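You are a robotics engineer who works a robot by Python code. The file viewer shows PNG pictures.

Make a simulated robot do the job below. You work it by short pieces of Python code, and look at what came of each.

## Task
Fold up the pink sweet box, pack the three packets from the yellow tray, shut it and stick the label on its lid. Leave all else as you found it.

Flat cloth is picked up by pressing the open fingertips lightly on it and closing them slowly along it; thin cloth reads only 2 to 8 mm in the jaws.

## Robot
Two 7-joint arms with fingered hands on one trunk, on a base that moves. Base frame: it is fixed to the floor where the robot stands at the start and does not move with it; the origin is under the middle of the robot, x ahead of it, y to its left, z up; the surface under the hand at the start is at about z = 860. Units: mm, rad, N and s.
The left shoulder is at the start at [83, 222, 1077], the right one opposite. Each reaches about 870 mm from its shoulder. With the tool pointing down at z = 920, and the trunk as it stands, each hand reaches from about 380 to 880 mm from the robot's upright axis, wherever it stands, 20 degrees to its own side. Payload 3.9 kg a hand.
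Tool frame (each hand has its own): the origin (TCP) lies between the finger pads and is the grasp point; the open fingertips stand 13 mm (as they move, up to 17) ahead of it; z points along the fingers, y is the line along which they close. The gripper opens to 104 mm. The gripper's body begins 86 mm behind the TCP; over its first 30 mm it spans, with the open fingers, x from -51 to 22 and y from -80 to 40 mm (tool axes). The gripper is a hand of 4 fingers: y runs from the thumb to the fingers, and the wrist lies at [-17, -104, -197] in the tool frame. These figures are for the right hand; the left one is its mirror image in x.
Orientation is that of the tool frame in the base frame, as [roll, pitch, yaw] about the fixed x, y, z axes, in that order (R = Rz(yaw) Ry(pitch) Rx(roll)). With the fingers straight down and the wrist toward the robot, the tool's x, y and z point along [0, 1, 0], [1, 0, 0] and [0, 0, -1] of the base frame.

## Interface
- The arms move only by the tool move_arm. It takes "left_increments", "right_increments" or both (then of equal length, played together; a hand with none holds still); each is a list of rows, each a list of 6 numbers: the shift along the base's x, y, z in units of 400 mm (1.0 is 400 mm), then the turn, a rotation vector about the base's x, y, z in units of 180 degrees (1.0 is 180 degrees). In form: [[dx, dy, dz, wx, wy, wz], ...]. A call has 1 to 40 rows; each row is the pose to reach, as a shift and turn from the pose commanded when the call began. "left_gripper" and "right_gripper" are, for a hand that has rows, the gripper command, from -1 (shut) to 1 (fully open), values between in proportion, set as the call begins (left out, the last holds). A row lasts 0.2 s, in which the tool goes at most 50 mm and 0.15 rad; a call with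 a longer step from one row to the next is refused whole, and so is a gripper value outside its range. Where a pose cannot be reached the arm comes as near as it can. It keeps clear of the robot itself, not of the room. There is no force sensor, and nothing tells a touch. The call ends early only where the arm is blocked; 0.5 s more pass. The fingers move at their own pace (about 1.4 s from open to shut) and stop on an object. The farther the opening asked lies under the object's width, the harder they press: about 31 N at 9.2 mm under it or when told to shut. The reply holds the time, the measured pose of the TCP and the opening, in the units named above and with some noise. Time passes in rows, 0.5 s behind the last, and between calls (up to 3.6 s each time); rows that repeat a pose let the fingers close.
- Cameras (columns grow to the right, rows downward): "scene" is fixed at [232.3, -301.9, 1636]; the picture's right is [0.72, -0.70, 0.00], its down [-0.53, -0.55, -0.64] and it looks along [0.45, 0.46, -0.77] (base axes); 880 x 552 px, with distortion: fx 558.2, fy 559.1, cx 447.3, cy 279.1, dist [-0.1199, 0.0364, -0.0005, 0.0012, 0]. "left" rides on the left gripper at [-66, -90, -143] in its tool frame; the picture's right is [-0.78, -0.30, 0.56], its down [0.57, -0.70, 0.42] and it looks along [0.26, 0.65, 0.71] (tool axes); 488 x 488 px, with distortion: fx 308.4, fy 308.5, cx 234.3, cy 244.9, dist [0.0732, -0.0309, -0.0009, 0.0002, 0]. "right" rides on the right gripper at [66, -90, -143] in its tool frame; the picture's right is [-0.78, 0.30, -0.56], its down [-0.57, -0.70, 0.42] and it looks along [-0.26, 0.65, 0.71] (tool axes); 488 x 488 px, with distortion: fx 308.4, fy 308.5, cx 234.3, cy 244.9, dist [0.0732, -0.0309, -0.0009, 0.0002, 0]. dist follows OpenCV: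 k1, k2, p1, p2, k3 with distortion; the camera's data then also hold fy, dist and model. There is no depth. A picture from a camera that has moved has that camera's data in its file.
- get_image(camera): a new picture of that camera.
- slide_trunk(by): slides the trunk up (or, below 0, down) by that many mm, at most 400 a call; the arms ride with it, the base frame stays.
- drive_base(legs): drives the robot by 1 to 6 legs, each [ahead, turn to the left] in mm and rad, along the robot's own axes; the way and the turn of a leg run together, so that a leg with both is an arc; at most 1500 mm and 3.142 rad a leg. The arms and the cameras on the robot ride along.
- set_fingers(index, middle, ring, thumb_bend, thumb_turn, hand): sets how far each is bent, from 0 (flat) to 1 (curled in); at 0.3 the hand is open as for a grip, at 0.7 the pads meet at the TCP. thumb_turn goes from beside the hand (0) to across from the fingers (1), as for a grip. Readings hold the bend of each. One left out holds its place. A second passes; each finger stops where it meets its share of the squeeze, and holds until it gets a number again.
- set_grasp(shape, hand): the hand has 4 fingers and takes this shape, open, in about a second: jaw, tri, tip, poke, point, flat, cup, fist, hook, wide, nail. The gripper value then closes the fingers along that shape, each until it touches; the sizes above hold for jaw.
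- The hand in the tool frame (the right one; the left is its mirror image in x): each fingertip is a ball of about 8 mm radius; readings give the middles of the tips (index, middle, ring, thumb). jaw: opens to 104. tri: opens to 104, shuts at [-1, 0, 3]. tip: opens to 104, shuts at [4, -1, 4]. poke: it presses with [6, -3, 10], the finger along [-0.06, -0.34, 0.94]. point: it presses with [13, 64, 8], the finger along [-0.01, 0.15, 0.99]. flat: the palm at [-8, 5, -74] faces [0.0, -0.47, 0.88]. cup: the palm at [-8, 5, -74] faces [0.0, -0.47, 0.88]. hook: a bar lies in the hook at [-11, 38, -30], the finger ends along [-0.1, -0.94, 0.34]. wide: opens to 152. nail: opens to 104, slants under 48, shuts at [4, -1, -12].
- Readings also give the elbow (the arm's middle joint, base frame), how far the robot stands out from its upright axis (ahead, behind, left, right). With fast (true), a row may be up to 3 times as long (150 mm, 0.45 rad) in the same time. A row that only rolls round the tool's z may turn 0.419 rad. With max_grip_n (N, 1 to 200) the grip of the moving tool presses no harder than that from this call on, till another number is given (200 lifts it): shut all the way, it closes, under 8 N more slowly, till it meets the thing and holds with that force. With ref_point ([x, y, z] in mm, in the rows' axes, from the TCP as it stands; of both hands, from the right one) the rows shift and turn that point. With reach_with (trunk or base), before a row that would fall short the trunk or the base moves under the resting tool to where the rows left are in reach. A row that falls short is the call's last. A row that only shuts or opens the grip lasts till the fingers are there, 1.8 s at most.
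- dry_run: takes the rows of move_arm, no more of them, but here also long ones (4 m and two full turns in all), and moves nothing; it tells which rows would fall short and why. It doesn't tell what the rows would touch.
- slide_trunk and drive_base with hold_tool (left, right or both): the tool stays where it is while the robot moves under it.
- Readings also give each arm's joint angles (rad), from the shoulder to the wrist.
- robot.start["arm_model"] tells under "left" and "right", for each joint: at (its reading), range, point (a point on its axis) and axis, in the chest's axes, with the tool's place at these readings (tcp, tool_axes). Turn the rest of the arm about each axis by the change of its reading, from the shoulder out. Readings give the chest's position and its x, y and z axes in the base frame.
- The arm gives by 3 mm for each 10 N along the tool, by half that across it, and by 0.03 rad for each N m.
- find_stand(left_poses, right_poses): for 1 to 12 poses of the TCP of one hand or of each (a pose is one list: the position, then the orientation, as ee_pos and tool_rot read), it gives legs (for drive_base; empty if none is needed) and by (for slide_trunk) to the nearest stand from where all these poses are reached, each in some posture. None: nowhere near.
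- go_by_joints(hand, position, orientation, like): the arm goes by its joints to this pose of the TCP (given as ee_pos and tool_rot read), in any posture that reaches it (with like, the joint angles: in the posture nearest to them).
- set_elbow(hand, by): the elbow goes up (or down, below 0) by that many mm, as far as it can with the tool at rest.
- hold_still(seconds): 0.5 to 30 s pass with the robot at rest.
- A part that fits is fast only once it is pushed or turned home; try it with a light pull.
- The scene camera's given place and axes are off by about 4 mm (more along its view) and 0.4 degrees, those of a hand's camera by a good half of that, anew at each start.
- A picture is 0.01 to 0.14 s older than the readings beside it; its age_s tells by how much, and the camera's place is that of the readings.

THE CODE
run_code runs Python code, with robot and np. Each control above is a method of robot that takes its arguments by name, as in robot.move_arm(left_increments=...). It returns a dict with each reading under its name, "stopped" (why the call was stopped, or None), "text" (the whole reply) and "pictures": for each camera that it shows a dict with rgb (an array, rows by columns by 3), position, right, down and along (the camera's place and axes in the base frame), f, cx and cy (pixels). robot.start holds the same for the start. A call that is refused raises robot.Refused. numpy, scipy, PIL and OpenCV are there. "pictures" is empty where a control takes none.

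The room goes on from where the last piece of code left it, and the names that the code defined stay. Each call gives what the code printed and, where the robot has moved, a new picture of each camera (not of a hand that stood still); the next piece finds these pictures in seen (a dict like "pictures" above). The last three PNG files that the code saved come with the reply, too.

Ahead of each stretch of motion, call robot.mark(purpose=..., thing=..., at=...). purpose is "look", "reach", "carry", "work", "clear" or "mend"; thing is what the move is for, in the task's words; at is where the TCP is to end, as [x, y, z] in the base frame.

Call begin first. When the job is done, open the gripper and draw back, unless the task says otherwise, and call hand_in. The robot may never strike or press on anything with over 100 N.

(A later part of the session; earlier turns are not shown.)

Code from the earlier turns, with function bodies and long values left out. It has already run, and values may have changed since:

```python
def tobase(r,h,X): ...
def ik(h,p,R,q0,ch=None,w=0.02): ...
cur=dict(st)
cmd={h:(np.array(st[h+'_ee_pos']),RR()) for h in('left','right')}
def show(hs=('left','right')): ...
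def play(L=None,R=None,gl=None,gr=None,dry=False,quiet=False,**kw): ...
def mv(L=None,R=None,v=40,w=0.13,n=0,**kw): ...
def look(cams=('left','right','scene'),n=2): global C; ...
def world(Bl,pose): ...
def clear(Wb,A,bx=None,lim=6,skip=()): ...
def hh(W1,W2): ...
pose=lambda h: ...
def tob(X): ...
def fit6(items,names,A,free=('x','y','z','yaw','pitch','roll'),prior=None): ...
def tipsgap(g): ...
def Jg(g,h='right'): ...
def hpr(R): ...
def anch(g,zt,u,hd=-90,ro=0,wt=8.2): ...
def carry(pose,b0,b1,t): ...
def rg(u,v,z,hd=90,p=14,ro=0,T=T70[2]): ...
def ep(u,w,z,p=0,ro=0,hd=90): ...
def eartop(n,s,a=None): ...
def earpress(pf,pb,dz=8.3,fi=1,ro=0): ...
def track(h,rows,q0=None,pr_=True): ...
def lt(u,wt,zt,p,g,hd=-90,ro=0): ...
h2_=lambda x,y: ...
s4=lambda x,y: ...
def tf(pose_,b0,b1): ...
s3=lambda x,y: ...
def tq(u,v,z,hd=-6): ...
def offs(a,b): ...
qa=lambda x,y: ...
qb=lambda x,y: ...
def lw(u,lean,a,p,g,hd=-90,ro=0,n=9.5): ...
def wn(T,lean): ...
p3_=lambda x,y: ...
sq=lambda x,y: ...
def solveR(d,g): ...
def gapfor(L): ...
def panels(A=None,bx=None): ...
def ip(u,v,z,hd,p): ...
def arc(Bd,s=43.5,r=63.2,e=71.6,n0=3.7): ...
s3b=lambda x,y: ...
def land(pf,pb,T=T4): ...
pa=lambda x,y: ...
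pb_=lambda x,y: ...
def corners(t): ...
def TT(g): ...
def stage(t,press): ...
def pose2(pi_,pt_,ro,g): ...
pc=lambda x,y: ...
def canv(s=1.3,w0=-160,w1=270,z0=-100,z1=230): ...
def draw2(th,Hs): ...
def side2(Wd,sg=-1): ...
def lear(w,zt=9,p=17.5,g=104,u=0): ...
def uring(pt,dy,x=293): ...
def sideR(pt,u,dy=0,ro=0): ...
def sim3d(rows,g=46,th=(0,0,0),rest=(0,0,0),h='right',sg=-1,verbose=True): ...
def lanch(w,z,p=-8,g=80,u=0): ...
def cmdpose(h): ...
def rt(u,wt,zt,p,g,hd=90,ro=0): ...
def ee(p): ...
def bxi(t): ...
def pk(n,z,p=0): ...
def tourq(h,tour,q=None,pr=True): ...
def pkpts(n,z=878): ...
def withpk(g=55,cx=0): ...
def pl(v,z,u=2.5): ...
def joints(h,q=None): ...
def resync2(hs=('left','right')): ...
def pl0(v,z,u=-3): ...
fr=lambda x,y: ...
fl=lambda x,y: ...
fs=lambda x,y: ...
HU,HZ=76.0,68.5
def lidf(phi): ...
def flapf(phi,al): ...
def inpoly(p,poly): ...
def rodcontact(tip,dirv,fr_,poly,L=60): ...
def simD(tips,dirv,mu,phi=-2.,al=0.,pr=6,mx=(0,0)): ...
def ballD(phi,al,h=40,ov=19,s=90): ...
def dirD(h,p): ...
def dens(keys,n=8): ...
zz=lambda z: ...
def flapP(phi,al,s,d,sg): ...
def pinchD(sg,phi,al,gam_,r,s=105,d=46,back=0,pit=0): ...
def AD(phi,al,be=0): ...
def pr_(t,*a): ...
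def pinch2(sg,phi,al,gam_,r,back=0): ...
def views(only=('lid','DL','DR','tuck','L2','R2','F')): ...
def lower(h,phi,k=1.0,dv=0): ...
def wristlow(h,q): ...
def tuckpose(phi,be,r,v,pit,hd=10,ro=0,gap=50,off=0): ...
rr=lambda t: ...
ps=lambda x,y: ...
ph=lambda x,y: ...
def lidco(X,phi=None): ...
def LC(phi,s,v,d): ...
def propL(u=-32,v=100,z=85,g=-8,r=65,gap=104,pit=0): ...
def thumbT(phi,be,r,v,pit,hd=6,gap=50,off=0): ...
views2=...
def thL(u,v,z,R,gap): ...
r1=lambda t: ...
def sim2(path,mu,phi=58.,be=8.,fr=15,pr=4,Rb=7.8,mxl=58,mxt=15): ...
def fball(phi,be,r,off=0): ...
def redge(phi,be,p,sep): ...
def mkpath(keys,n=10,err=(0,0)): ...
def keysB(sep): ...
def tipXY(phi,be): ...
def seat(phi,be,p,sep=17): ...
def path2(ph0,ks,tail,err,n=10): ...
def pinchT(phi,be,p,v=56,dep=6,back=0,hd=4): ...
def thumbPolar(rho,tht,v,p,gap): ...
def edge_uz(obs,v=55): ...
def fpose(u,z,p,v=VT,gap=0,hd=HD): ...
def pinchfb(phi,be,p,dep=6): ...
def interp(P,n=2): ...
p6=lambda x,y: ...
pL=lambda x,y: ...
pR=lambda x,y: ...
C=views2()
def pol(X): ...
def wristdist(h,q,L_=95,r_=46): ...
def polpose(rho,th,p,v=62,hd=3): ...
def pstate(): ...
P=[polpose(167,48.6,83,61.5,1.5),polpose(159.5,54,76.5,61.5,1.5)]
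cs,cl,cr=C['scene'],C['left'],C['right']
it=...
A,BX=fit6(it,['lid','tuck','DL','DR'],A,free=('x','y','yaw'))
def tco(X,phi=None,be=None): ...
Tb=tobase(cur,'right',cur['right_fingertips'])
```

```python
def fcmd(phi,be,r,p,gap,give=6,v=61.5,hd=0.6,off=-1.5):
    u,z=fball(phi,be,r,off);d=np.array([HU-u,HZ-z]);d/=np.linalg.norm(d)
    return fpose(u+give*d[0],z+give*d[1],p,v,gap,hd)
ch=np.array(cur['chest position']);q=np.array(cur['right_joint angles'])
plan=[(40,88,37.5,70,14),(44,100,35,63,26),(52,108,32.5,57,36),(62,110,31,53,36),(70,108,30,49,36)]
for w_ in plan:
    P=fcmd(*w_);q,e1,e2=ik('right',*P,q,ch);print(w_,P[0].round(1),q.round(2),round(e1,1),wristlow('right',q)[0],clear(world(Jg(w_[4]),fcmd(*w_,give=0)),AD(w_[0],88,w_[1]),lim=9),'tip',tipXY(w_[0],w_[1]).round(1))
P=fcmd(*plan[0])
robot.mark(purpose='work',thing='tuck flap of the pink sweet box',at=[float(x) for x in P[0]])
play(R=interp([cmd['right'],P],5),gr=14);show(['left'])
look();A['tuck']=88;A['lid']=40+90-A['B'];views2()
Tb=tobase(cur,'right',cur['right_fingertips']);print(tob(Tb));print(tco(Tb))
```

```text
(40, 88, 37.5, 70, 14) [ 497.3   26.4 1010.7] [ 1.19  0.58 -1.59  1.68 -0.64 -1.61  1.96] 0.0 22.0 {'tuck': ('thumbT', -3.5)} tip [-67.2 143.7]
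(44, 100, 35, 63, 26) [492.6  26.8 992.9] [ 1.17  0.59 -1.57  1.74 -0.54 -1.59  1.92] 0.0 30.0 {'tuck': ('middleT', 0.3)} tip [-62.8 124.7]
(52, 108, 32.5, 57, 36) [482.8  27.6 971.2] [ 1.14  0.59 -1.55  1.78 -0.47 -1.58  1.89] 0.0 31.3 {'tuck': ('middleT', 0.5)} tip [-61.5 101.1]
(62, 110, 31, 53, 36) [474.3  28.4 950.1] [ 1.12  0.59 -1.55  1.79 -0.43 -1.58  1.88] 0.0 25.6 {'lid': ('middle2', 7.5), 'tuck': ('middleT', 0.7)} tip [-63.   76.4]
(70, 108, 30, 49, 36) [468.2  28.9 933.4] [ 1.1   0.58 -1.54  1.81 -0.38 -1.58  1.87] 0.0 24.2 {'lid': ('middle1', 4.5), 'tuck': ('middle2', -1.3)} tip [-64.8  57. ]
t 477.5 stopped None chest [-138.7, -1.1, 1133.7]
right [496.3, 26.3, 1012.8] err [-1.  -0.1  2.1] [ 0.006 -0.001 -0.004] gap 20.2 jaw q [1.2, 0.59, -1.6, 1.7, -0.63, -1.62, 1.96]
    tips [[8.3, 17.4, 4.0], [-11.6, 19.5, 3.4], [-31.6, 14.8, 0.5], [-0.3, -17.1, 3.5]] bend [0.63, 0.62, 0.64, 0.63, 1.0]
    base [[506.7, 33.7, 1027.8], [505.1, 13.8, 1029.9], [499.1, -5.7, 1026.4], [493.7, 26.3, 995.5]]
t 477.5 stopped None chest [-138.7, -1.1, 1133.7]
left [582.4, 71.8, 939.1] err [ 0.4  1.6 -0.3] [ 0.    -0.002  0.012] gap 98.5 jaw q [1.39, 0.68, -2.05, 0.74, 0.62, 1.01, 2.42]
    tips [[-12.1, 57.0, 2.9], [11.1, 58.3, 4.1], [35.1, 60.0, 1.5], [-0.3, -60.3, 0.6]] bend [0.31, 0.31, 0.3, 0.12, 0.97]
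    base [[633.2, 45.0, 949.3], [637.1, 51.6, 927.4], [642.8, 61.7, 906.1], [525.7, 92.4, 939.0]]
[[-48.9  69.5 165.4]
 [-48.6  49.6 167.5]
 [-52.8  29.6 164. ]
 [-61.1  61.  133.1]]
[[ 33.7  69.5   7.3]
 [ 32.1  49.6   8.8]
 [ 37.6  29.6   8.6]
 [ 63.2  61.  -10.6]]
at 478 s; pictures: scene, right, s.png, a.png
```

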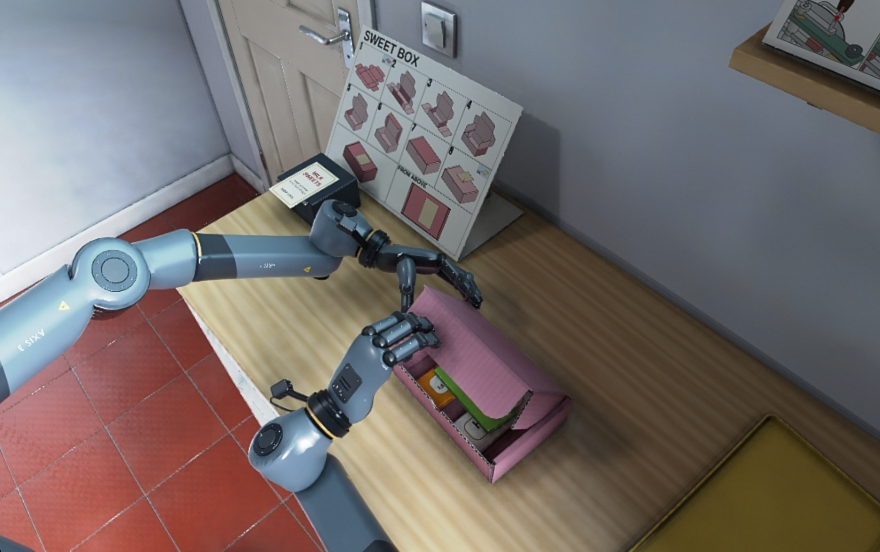

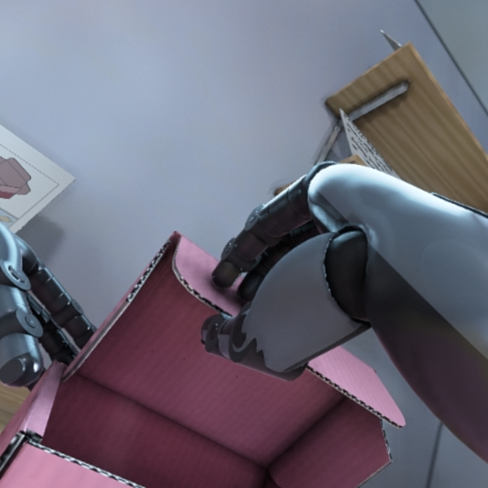

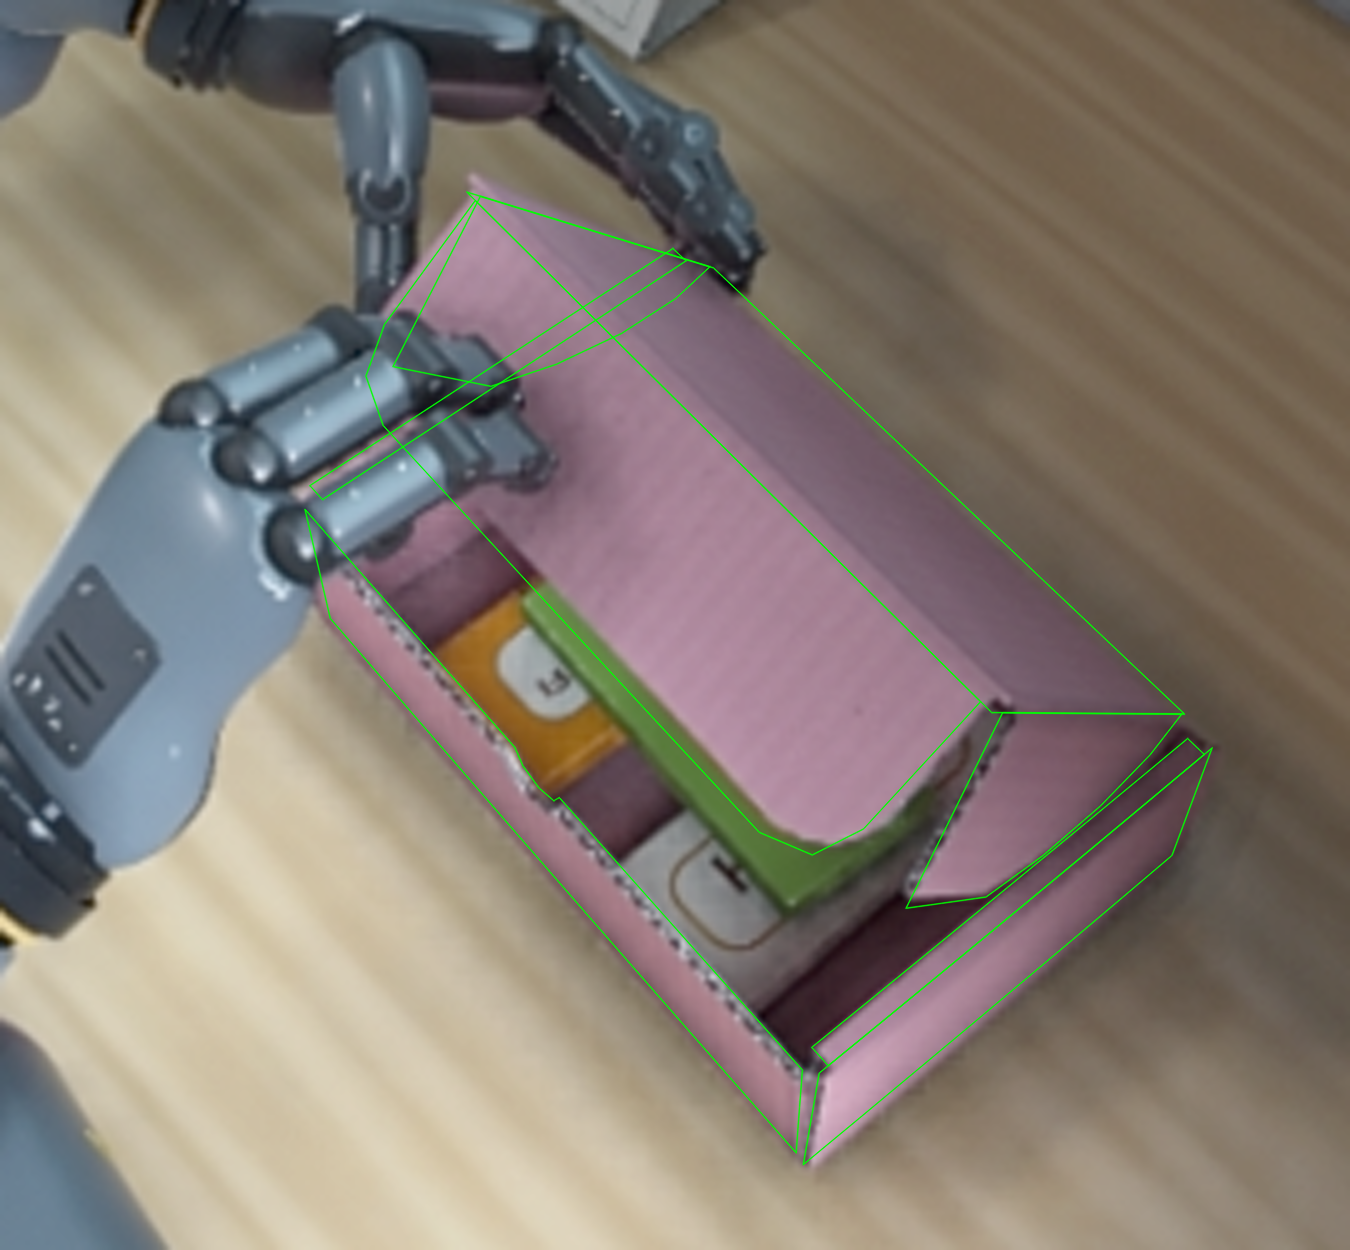

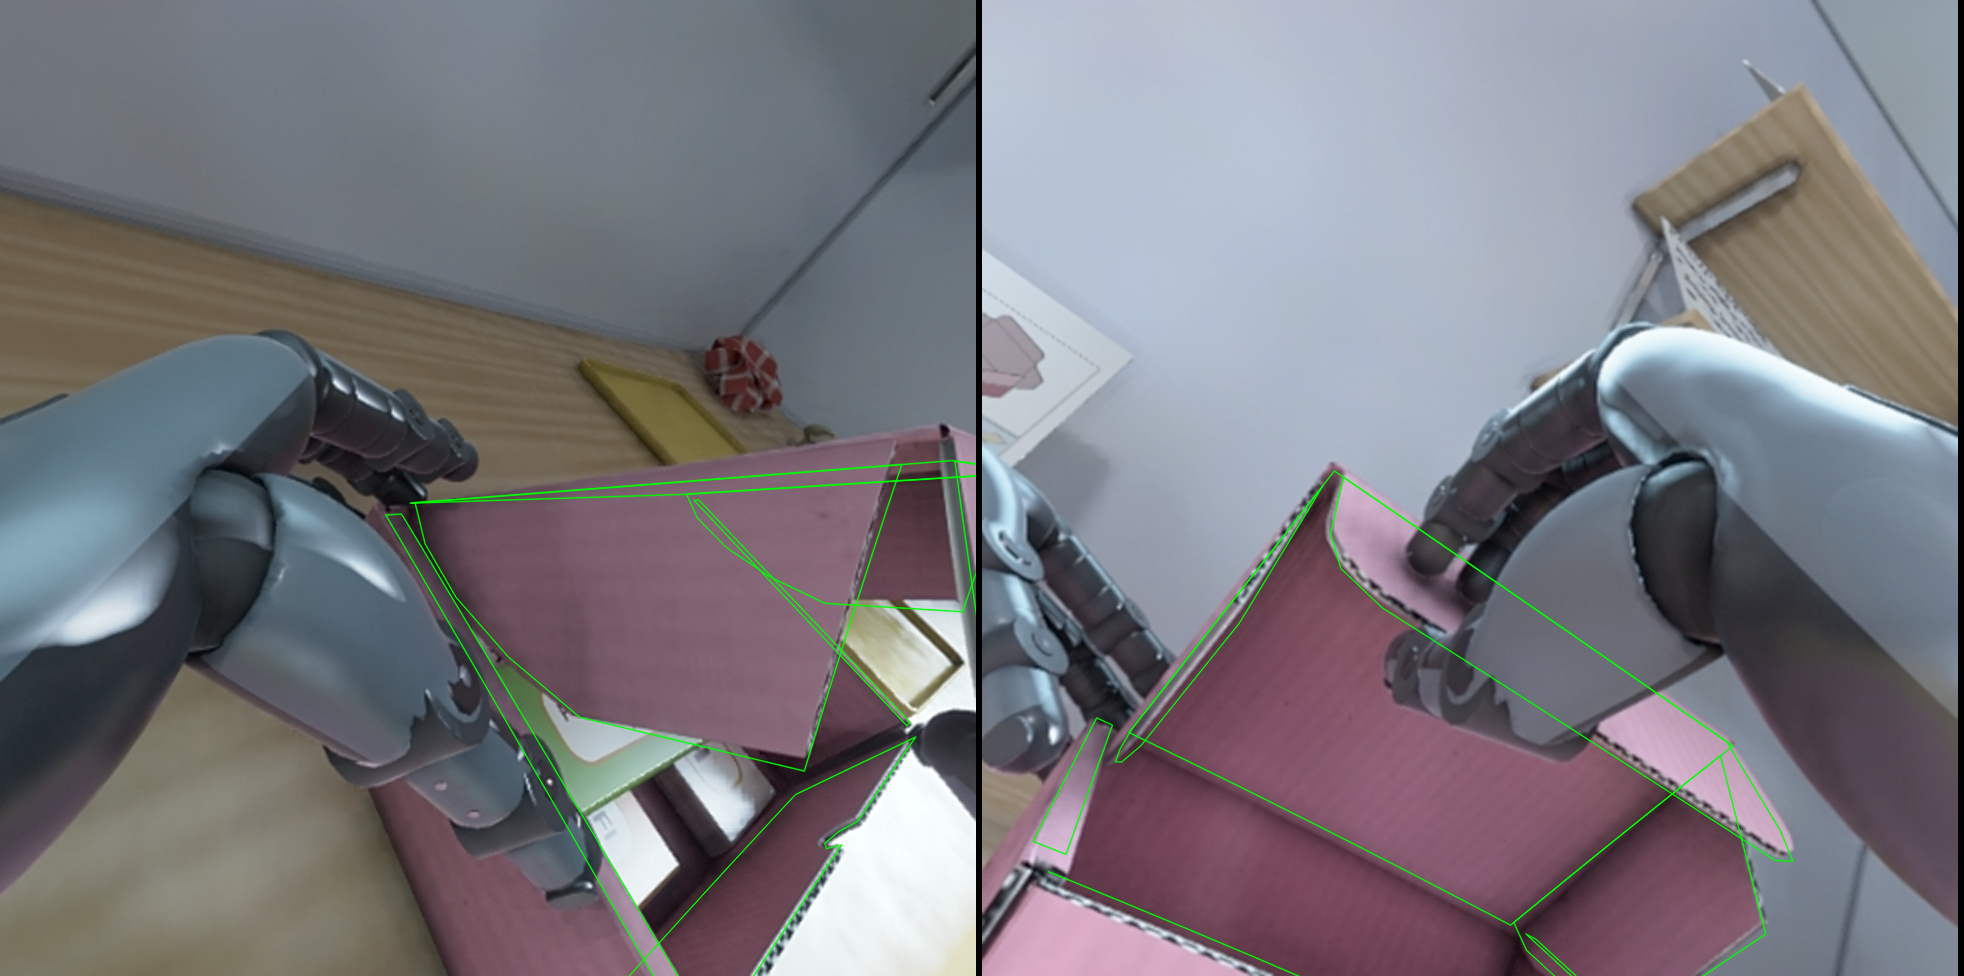

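```python
plan=[(40,94,36,68,32),(43,101,35,64,36),(50,107,33,59,36),(59,109,31.5,55,36)]
P=[fcmd(*w_,give=2.5) for w_ in plan]
rows=[P[0]]+interp(P[:2],2)+interp(P[1:],3)
robot.mark(purpose='work',thing='tuck flap and lid of the pink sweet box',at=[float(x) for x in P[-1][0]])
play(R=rows,gr=36,max_grip_n=30);show(['left'])
look();A['tuck']=109;A['lid']=59+90-A['B'];views2()
Tb=tobase(cur,'right',cur['right_fingertips']);print(tob(Tb));print(tco(Tb))
```

```text
t 480.0 stopped None chest [-139.6, 0.2, 1130.7]
right [472.1, 29.2, 959.5] err [-1.1  0.7  2.1] [ 0.003 -0.002 -0.001] gap 35.6 jaw q [1.13, 0.59, -1.56, 1.81, -0.45, -1.61, 1.88]
    tips [[8.6, 24.7, 4.5], [-11.3, 25.2, 4.1], [-32.1, 25.9, 0.8], [-0.3, -25.7, 3.1]] bend [0.57, 0.57, 0.56, 0.56, 1.0]
    base [[490.6, 36.3, 977.2], [488.9, 16.4, 977.8], [484.9, -4.1, 980.2], [460.0, 30.0, 936.6]]
t 480.0 stopped None chest [-139.6, 0.2, 1130.7]
left [582.6, 71.6, 939.2] err [ 0.6  1.4 -0.2] [-0.001  0.001  0.006] gap 98.7 jaw q [1.39, 0.68, -2.05, 0.75, 0.62, 1.01, 2.42]
    tips [[-12.1, 57.0, 2.9], [11.6, 60.5, 3.9], [35.1, 60.0, 1.5], [-0.3, -60.3, 0.6]] bend [0.31, 0.3, 0.3, 0.12, 0.97]
    base [[633.3, 44.5, 949.3], [639.4, 50.7, 926.9], [642.8, 61.1, 906.0], [526.0, 92.5, 939.3]]
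[[-65.2  70.6 114.8]
 [-65.   50.7 115.4]
 [-67.1  29.9 117.8]
 [-95.1  61.6  74.2]]
[[31.6 70.6  9.7]
 [31.  50.7  9.6]
 [29.  29.9 12.2]
 [77.5 61.6 30.5]]
at 480 s; pictures: scene, right, s.png, a.png
```

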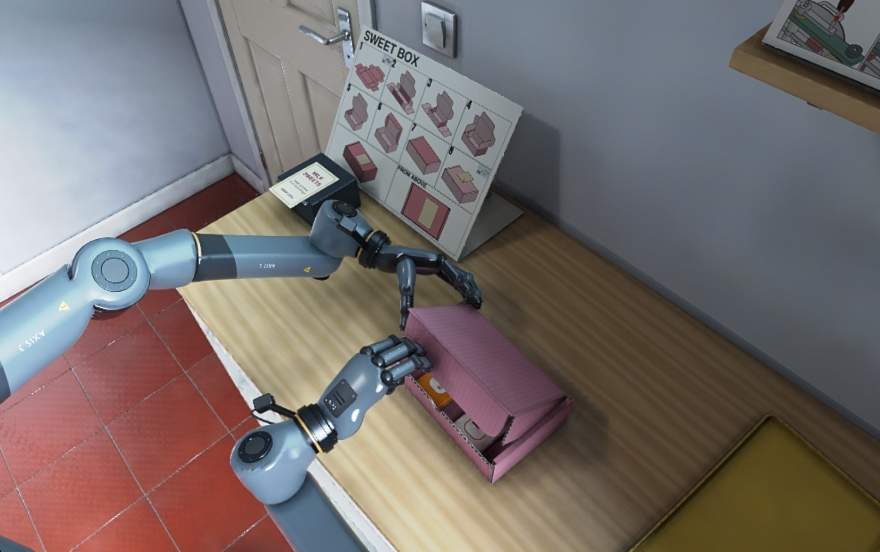

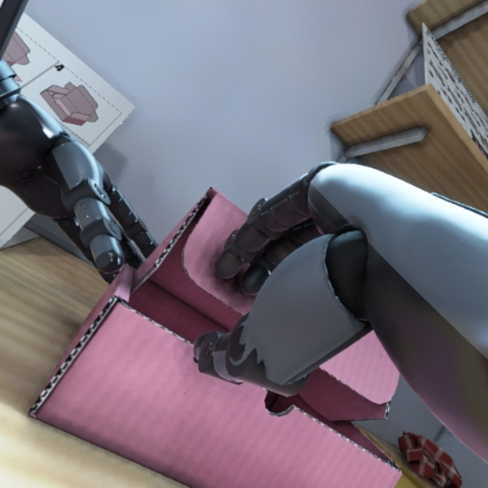

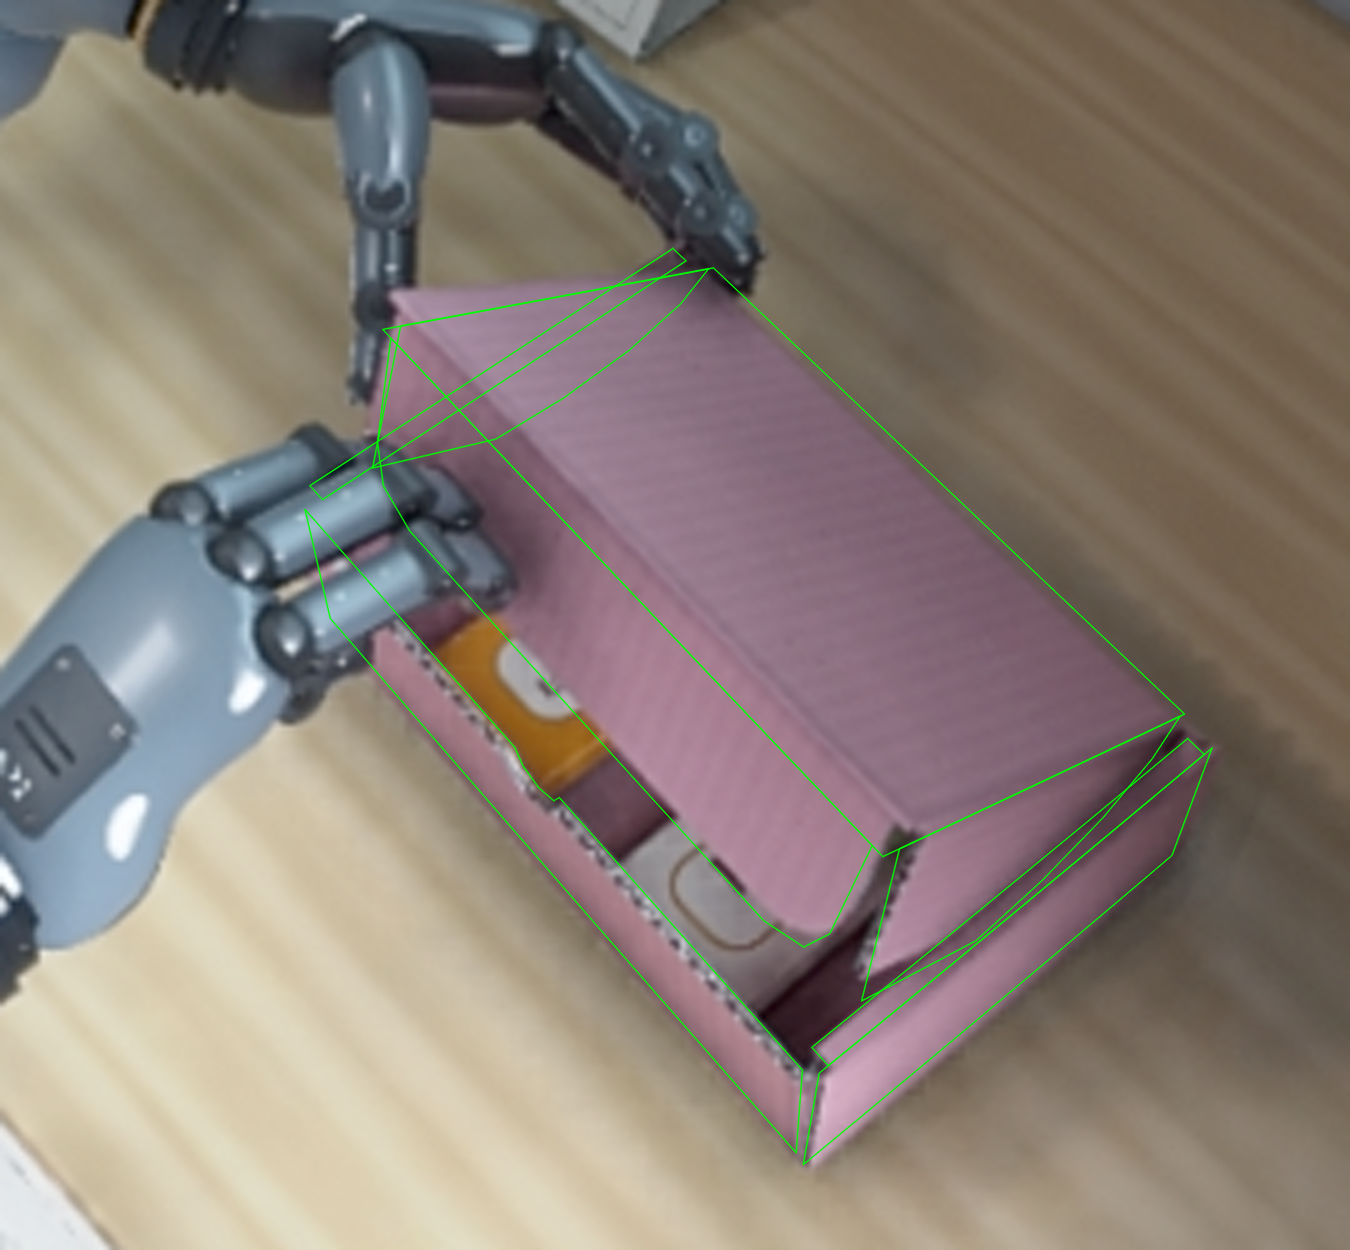

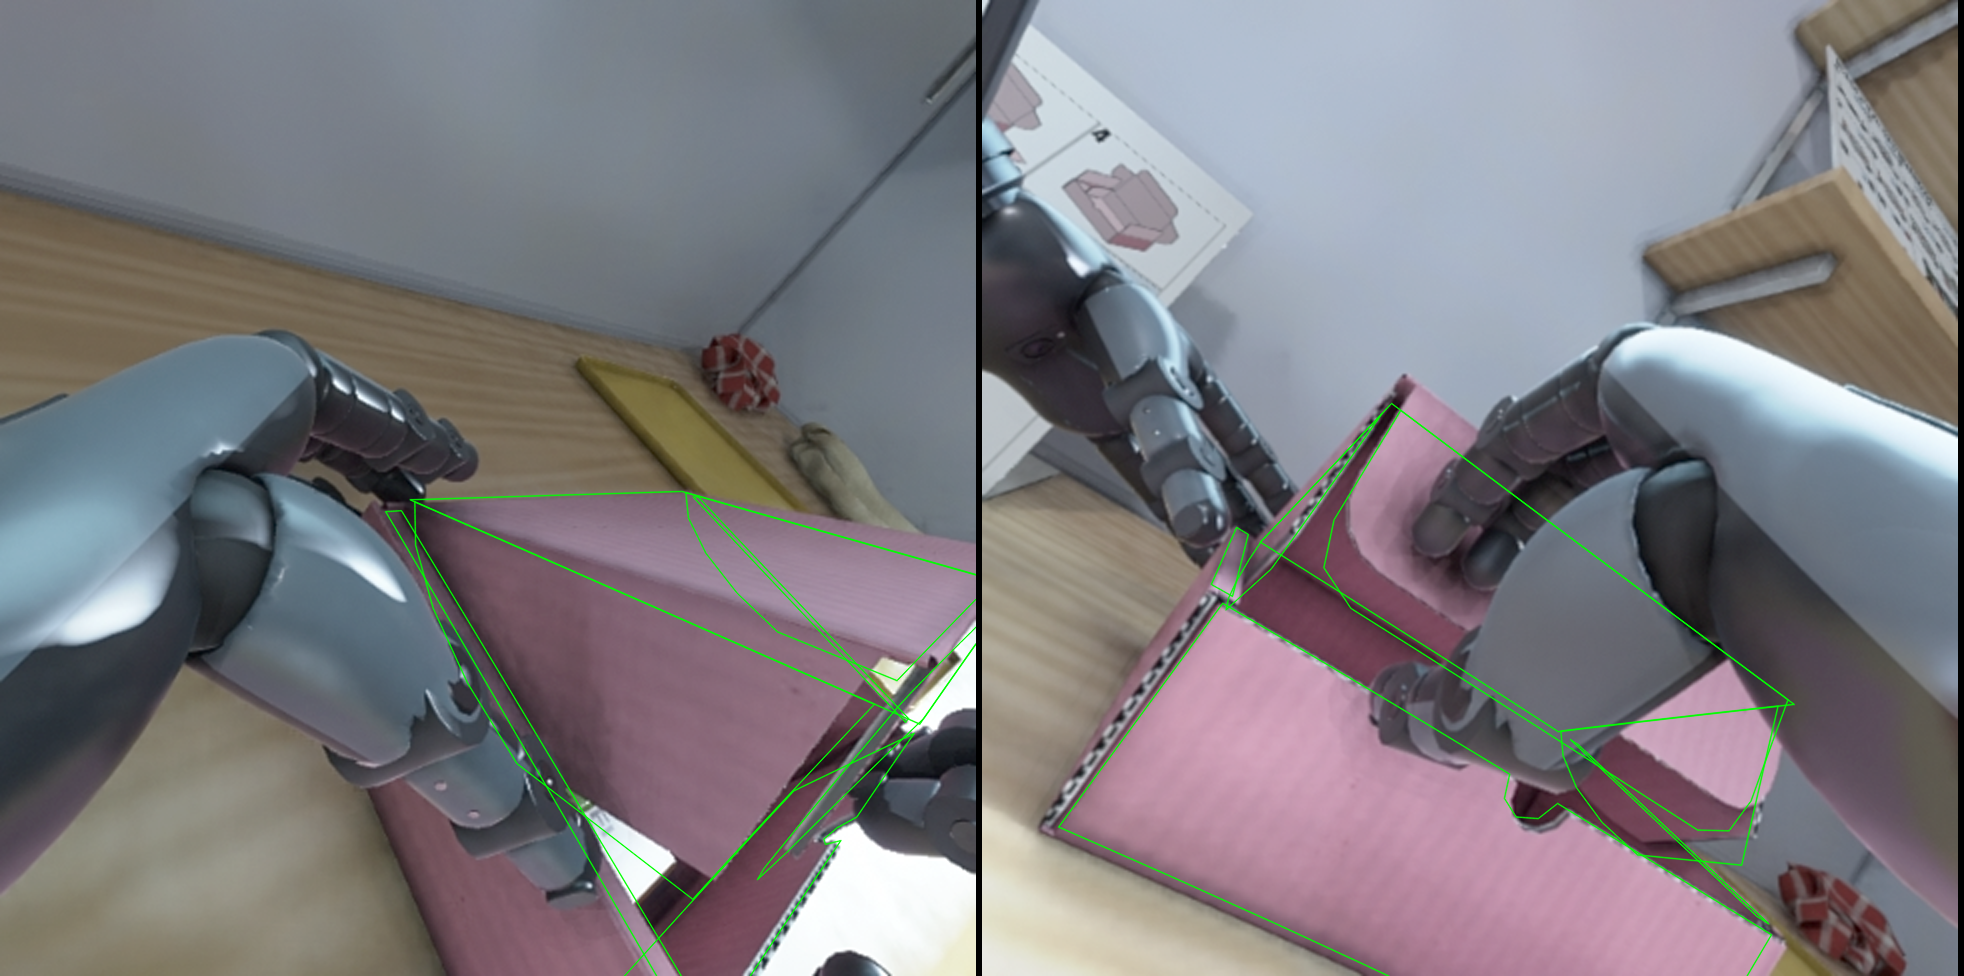

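```python
cs,cl,cr=C['scene'],C['left'],C['right']
it=[(cs,'F',8,ps(805,1073)),(cs,'R1',0,ps(806,1162)),(cs,'R1',2,ps(1218,752)),(cs,'lid',2,ps(394,300)),(cs,'lid',3,ps(905,832)),(cs,'DR',5,ps(863,978)),(cs,'tuck',6,ps(815,932)),
(cr,'lid',2,ph(1406-982,385)),(cr,'F',1,ph(1055-982,826)),(cr,'F',5,ph(1540-982,826)),(cr,'tuck',2,ph(1348-982,500)),(cl,'DL',5,ph(712,880)),(cl,'F',5,ph(822,842)),(cl,'DL',6,ph(878,665))]
A,BX=fit6(it,['lid','tuck','DL','DR'],A,free=('x','y','yaw'))
Tb=tobase(cur,'right',cur['right_fingertips']);print(tco(Tb));views2()
ch=np.array(cur['chest position']);q=np.array(cur['right_joint angles'])
VV=58
def chk(P,gap,phi,be,q,lim=12):
    q,e1,e2=ik('right',*P,q,ch);W_=world(Jg(gap),P);T=tipsgap(gap)@P[1].T+P[0]
    print(P[0].round(0),'p %.0f'%hpr(P[1])[1],q.round(2),round(e1,1),'wl',wristlow('right',q)[0],clear(W_,AD(phi,88,be),lim=lim),'F',lidco(T[1],phi)[0],'T',tco(T[3],phi,be)[0],hh(W_,world(Jg(100,'left'),pose('left'))))
    return q
ph0=54
for (be,r,p,g,off) in [(90,42,53,40,-1),(72,44,50,40,-1),(55,46,46,40,0)]:
    q=chk(fpose(*fball(ph0,be,r,off),p,61,g,.6),g,ph0,be,q)
for (be,r,p,g,off) in [(55,80,38,40,5),(55,62,32,40,16),(55,38,28,40,10),(55,37,27,40,0),(80,34.5,26,40,0),(107,32,25,40,0)]:
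    q=chk(thumbT(ph0,be,r,VV,p,.6,g,off),g,ph0,be,q)
for phi in (63,72):
    q=chk(thumbT(phi,107,32,VV,phi-29,.6,40,0),40,phi,107,q)
```

```text
{'lid': 58.1, 'tuck': 110.0, 'DL': 88.3, 'DR': 85.3} {'x': 549.2, 'y': -40.6, 'z': 862.4, 'yaw': -5.3, 'pitch': 0.0, 'roll': 0.0} res [ 0.6  0.7  1.2  1.3  1.1  1.   0.5  3.   2.6 12.7  0.4  0.5  2.4  3.5]
[[39.9 71.1 11.3]
 [39.3 51.2 11.3]
 [37.5 30.3 13.9]
 [86.7 61.9 30.3]]
[459.  29. 969.] p 53 [ 1.13  0.61 -1.53  1.88 -0.41 -1.64  1.83] 0.0 wl 43.5 {'tuck': ('middleT', 0.8)} F [155.7  50.   42.2] T [100.3  60.6  12.8] ('indexT', 'thumbT', 71.1)
[449.  30. 980.] p 50 [ 1.14  0.62 -1.49  1.95 -0.34 -1.66  1.78] 0.0 wl 66.7 {'tuck': ('middleT', 0.7)} F [168.9  50.   39. ] T [101.1  60.6  -2.4] ('indexT', 'thumbT', 81.5)
[443.  30. 995.] p 46 [ 1.15  0.63 -1.43  2.01 -0.24 -1.68  1.73] 0.0 wl 96.8 {'tuck': ('middleT', 1.5)} F [181.1  50.   31.7] T [ 98.9  60.6 -13.9] ('indexT', 'thumbT', 92.8)
[ 454.   27. 1026.] p 38 [ 1.19  0.65 -1.29  2.03 -0.01 -1.67  1.61] 0.0 wl 156.6 {} F [186.6  47.5   1.4] T [80.1 58.  15.5] ('indexT', 'thumbT', 108.9)
[ 469.   25. 1040.] p 32 [ 1.22  0.64 -1.2   1.99  0.15 -1.65  1.54] 0.0 wl 191.4 {} F [179.6  47.5 -17.5] T [62.  58.  26.5] ('indexT', 'thumbT', 113.7)
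[ 495.   23. 1040.] p 28 [ 1.24  0.63 -1.15  1.9   0.25 -1.59  1.49] 0.0 wl 205.8 {'tuck': ('thumbT', 11.3)} F [157.3  47.5 -31.9] T [38.  58.  20.5] ('thumbT', 'thumbT', 105.4)
[ 499.   23. 1031.] p 27 [ 1.23  0.62 -1.16  1.88  0.26 -1.57  1.49] 0.0 wl 199.7 {'tuck': ('thumbT', 1.3)} F [147.6  47.6 -26.5] T [37.  58.  10.5] ('thumbT', 'thumbT', 97.4)
[ 506.   22. 1016.] p 26 [ 1.22  0.62 -1.17  1.85  0.26 -1.54  1.49] 0.0 wl 188.4 {'lid': ('indexT', 8.5), 'tuck': ('thumbT', 1.5)} F [133.2  47.6 -18.2] T [34.4 58.  10.5] ('thumbT', 'thumbT', 85.8)
[ 518.   21. 1005.] p 25 [ 1.21  0.61 -1.18  1.8   0.27 -1.5   1.48] 0.0 wl 181.0 {'lid': ('indexT', 6.5), 'tuck': ('thumbT', 1.6)} F [116.7  47.6 -16.2] T [32.  58.  10.5] ('thumbT', 'thumbT', 75.6)
[508.  22. 986.] p 34 [ 1.16  0.62 -1.28  1.84  0.03 -1.49  1.6 ] 0.0 wl 131.2 {'lid': ('indexT', 6.6), 'tuck': ('thumbT', 1.6)} F [116.8  47.5 -16.2] T [32.  58.  10.5] ('thumbT', 'thumbT', 68.3)
[500.  22. 967.] p 43 [ 1.12  0.61 -1.39  1.82 -0.21 -1.49  1.72] 0.0 wl 79.4 {'F': ('thumbT', 5.3), 'lid': ('indexT', 6.7), 'tuck': ('thumbT', 1.6)} F [116.7  47.5 -16.1] T [32.  58.  10.5] ('indexT', 'thumbT', 59.1)
at 480 s; pictures: s.png, a.png
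```

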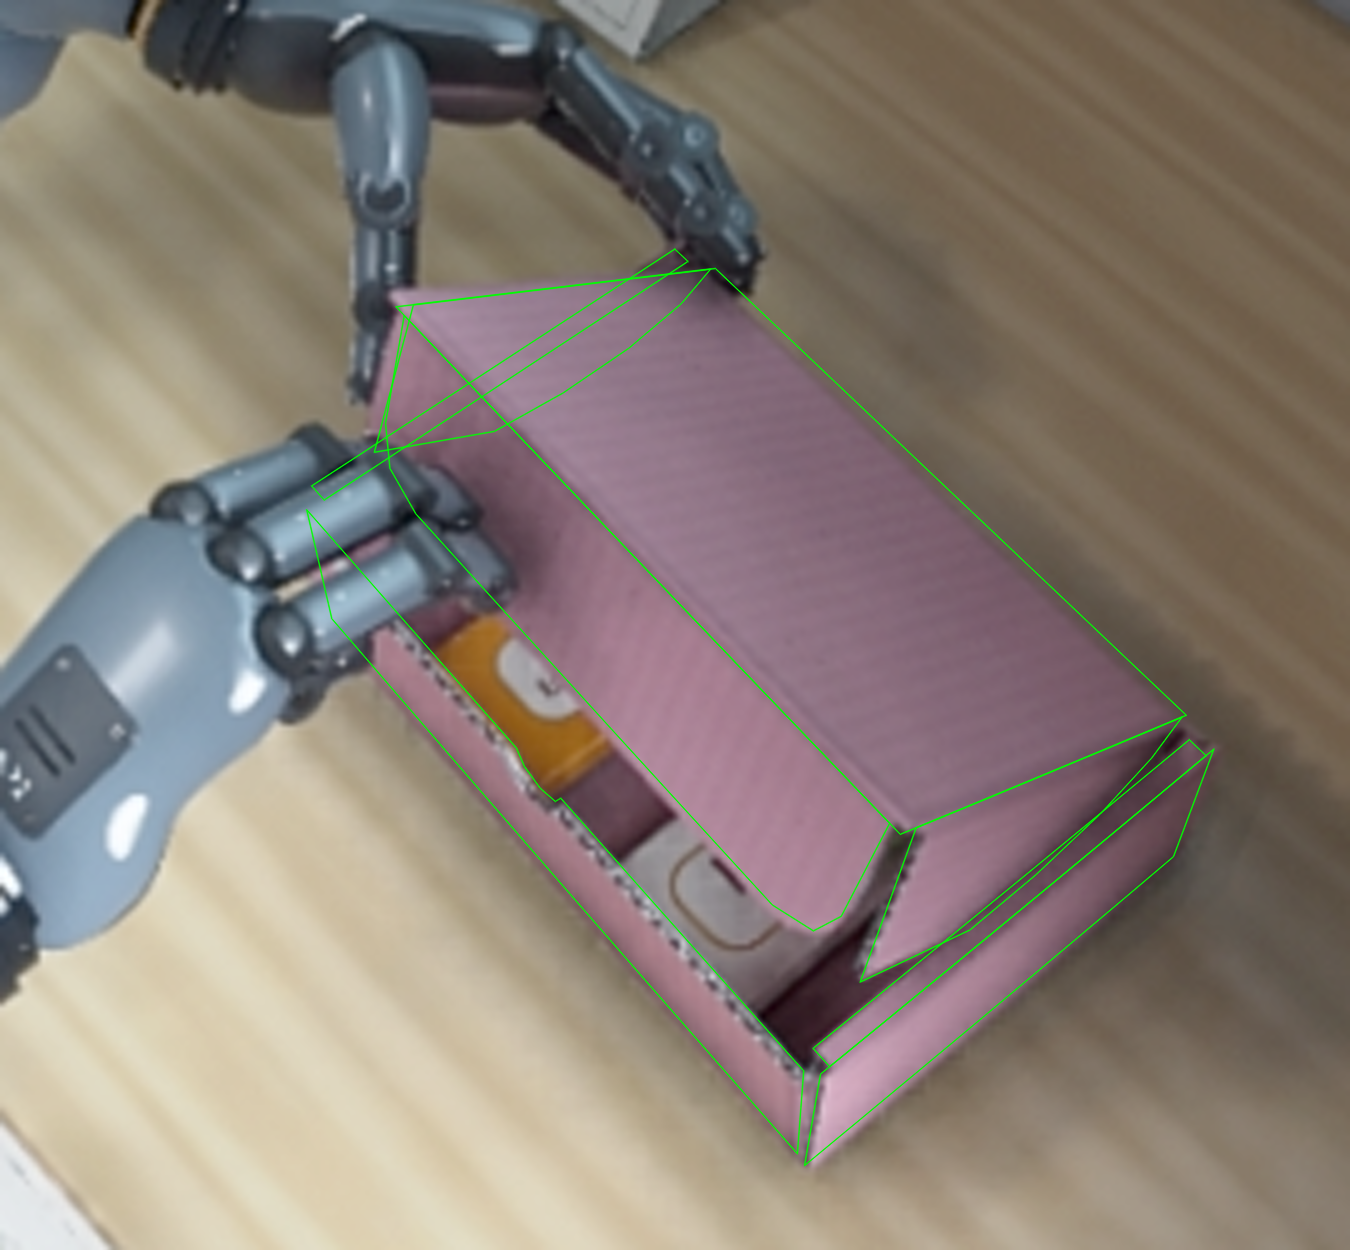

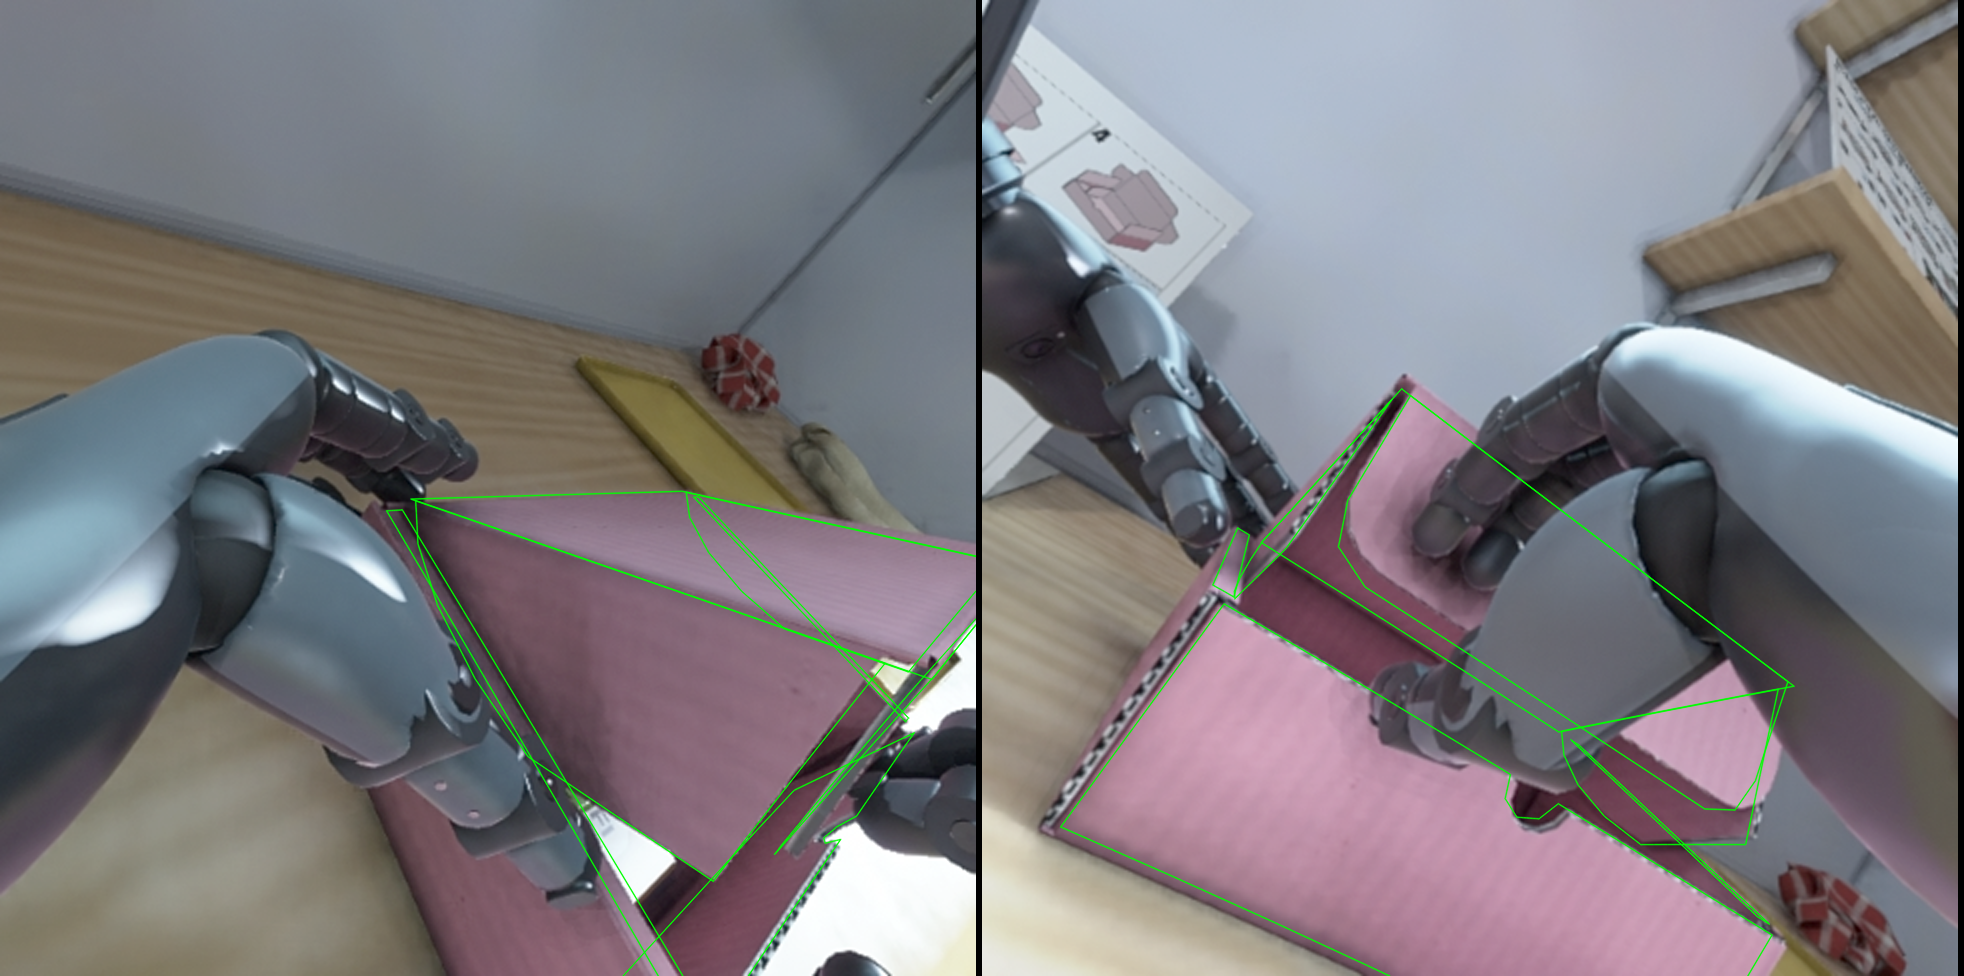

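```python
ph0=54
P=[fpose(*fball(ph0,be,r,off),p,61,40,.6) for (be,r,p,off) in [(90,41,53,-1),(72,44,50,-1),(55,46,46,1)]]
P+=[thumbT(ph0,be,r,VV,p,.6,40,off) for (be,r,p,off) in [(55,82,38,6),(55,64,31,18),(55,39,24,11)]]
robot.mark(purpose='reach',thing='tuck flap and lid of the pink sweet box',at=[float(x) for x in P[-1][0]])
mv(R=P,v=14,w=0.08,gr=40);show(['left'])
look();A['tuck']=55;A['lid']=53+90-A['B'];views2()
Tb=tobase(cur,'right',cur['right_fingertips']);print(tob(Tb));print(tco(Tb))
```

```text
t 482.6 stopped None chest [-139.1, -0.1, 1130.7]
right [494.1, 22.8, 1038.7] err [-0.5 -0.2 -0.4] [-0.003  0.006 -0.006] gap 40.6 jaw q [1.25, 0.61, -1.12, 1.88, 0.34, -1.61, 1.46]
    tips [[9.1, 27.9, 3.7], [-11.8, 27.7, 3.6], [-31.5, 27.3, 1.1], [0.1, -29.7, 2.7]] bend [0.54, 0.55, 0.55, 0.54, 1.0]
    base [[521.8, 29.5, 1046.5], [519.8, 8.7, 1046.6], [516.7, -10.8, 1048.8], [468.1, 25.1, 1024.3]]
t 482.6 stopped None chest [-139.1, -0.1, 1130.7]
left [582.5, 70.0, 938.0] err [ 0.5 -0.2 -1.4] [-0.003  0.004  0.002] gap 99.0 jaw q [1.39, 0.68, -2.05, 0.75, 0.62, 1.01, 2.42]
    tips [[-12.1, 57.0, 2.9], [11.6, 60.5, 3.9], [35.1, 60.0, 1.5], [-0.3, -60.3, 0.6]] bend [0.31, 0.3, 0.3, 0.12, 0.97]
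    base [[633.1, 42.7, 948.0], [639.1, 48.8, 925.6], [642.6, 59.2, 904.7], [526.0, 91.2, 938.2]]
[[-33.7  67.2 184.1]
 [-33.8  46.3 184.2]
 [-35.1  26.6 186.4]
 [-86.8  57.9 161.9]]
[[-15.1  67.2  24.3]
 [-15.1  46.3  24.3]
 [-14.5  26.6  26.9]
 [ 42.2  57.9  19.5]]
at 483 s; pictures: scene, right, s.png, a.png
```

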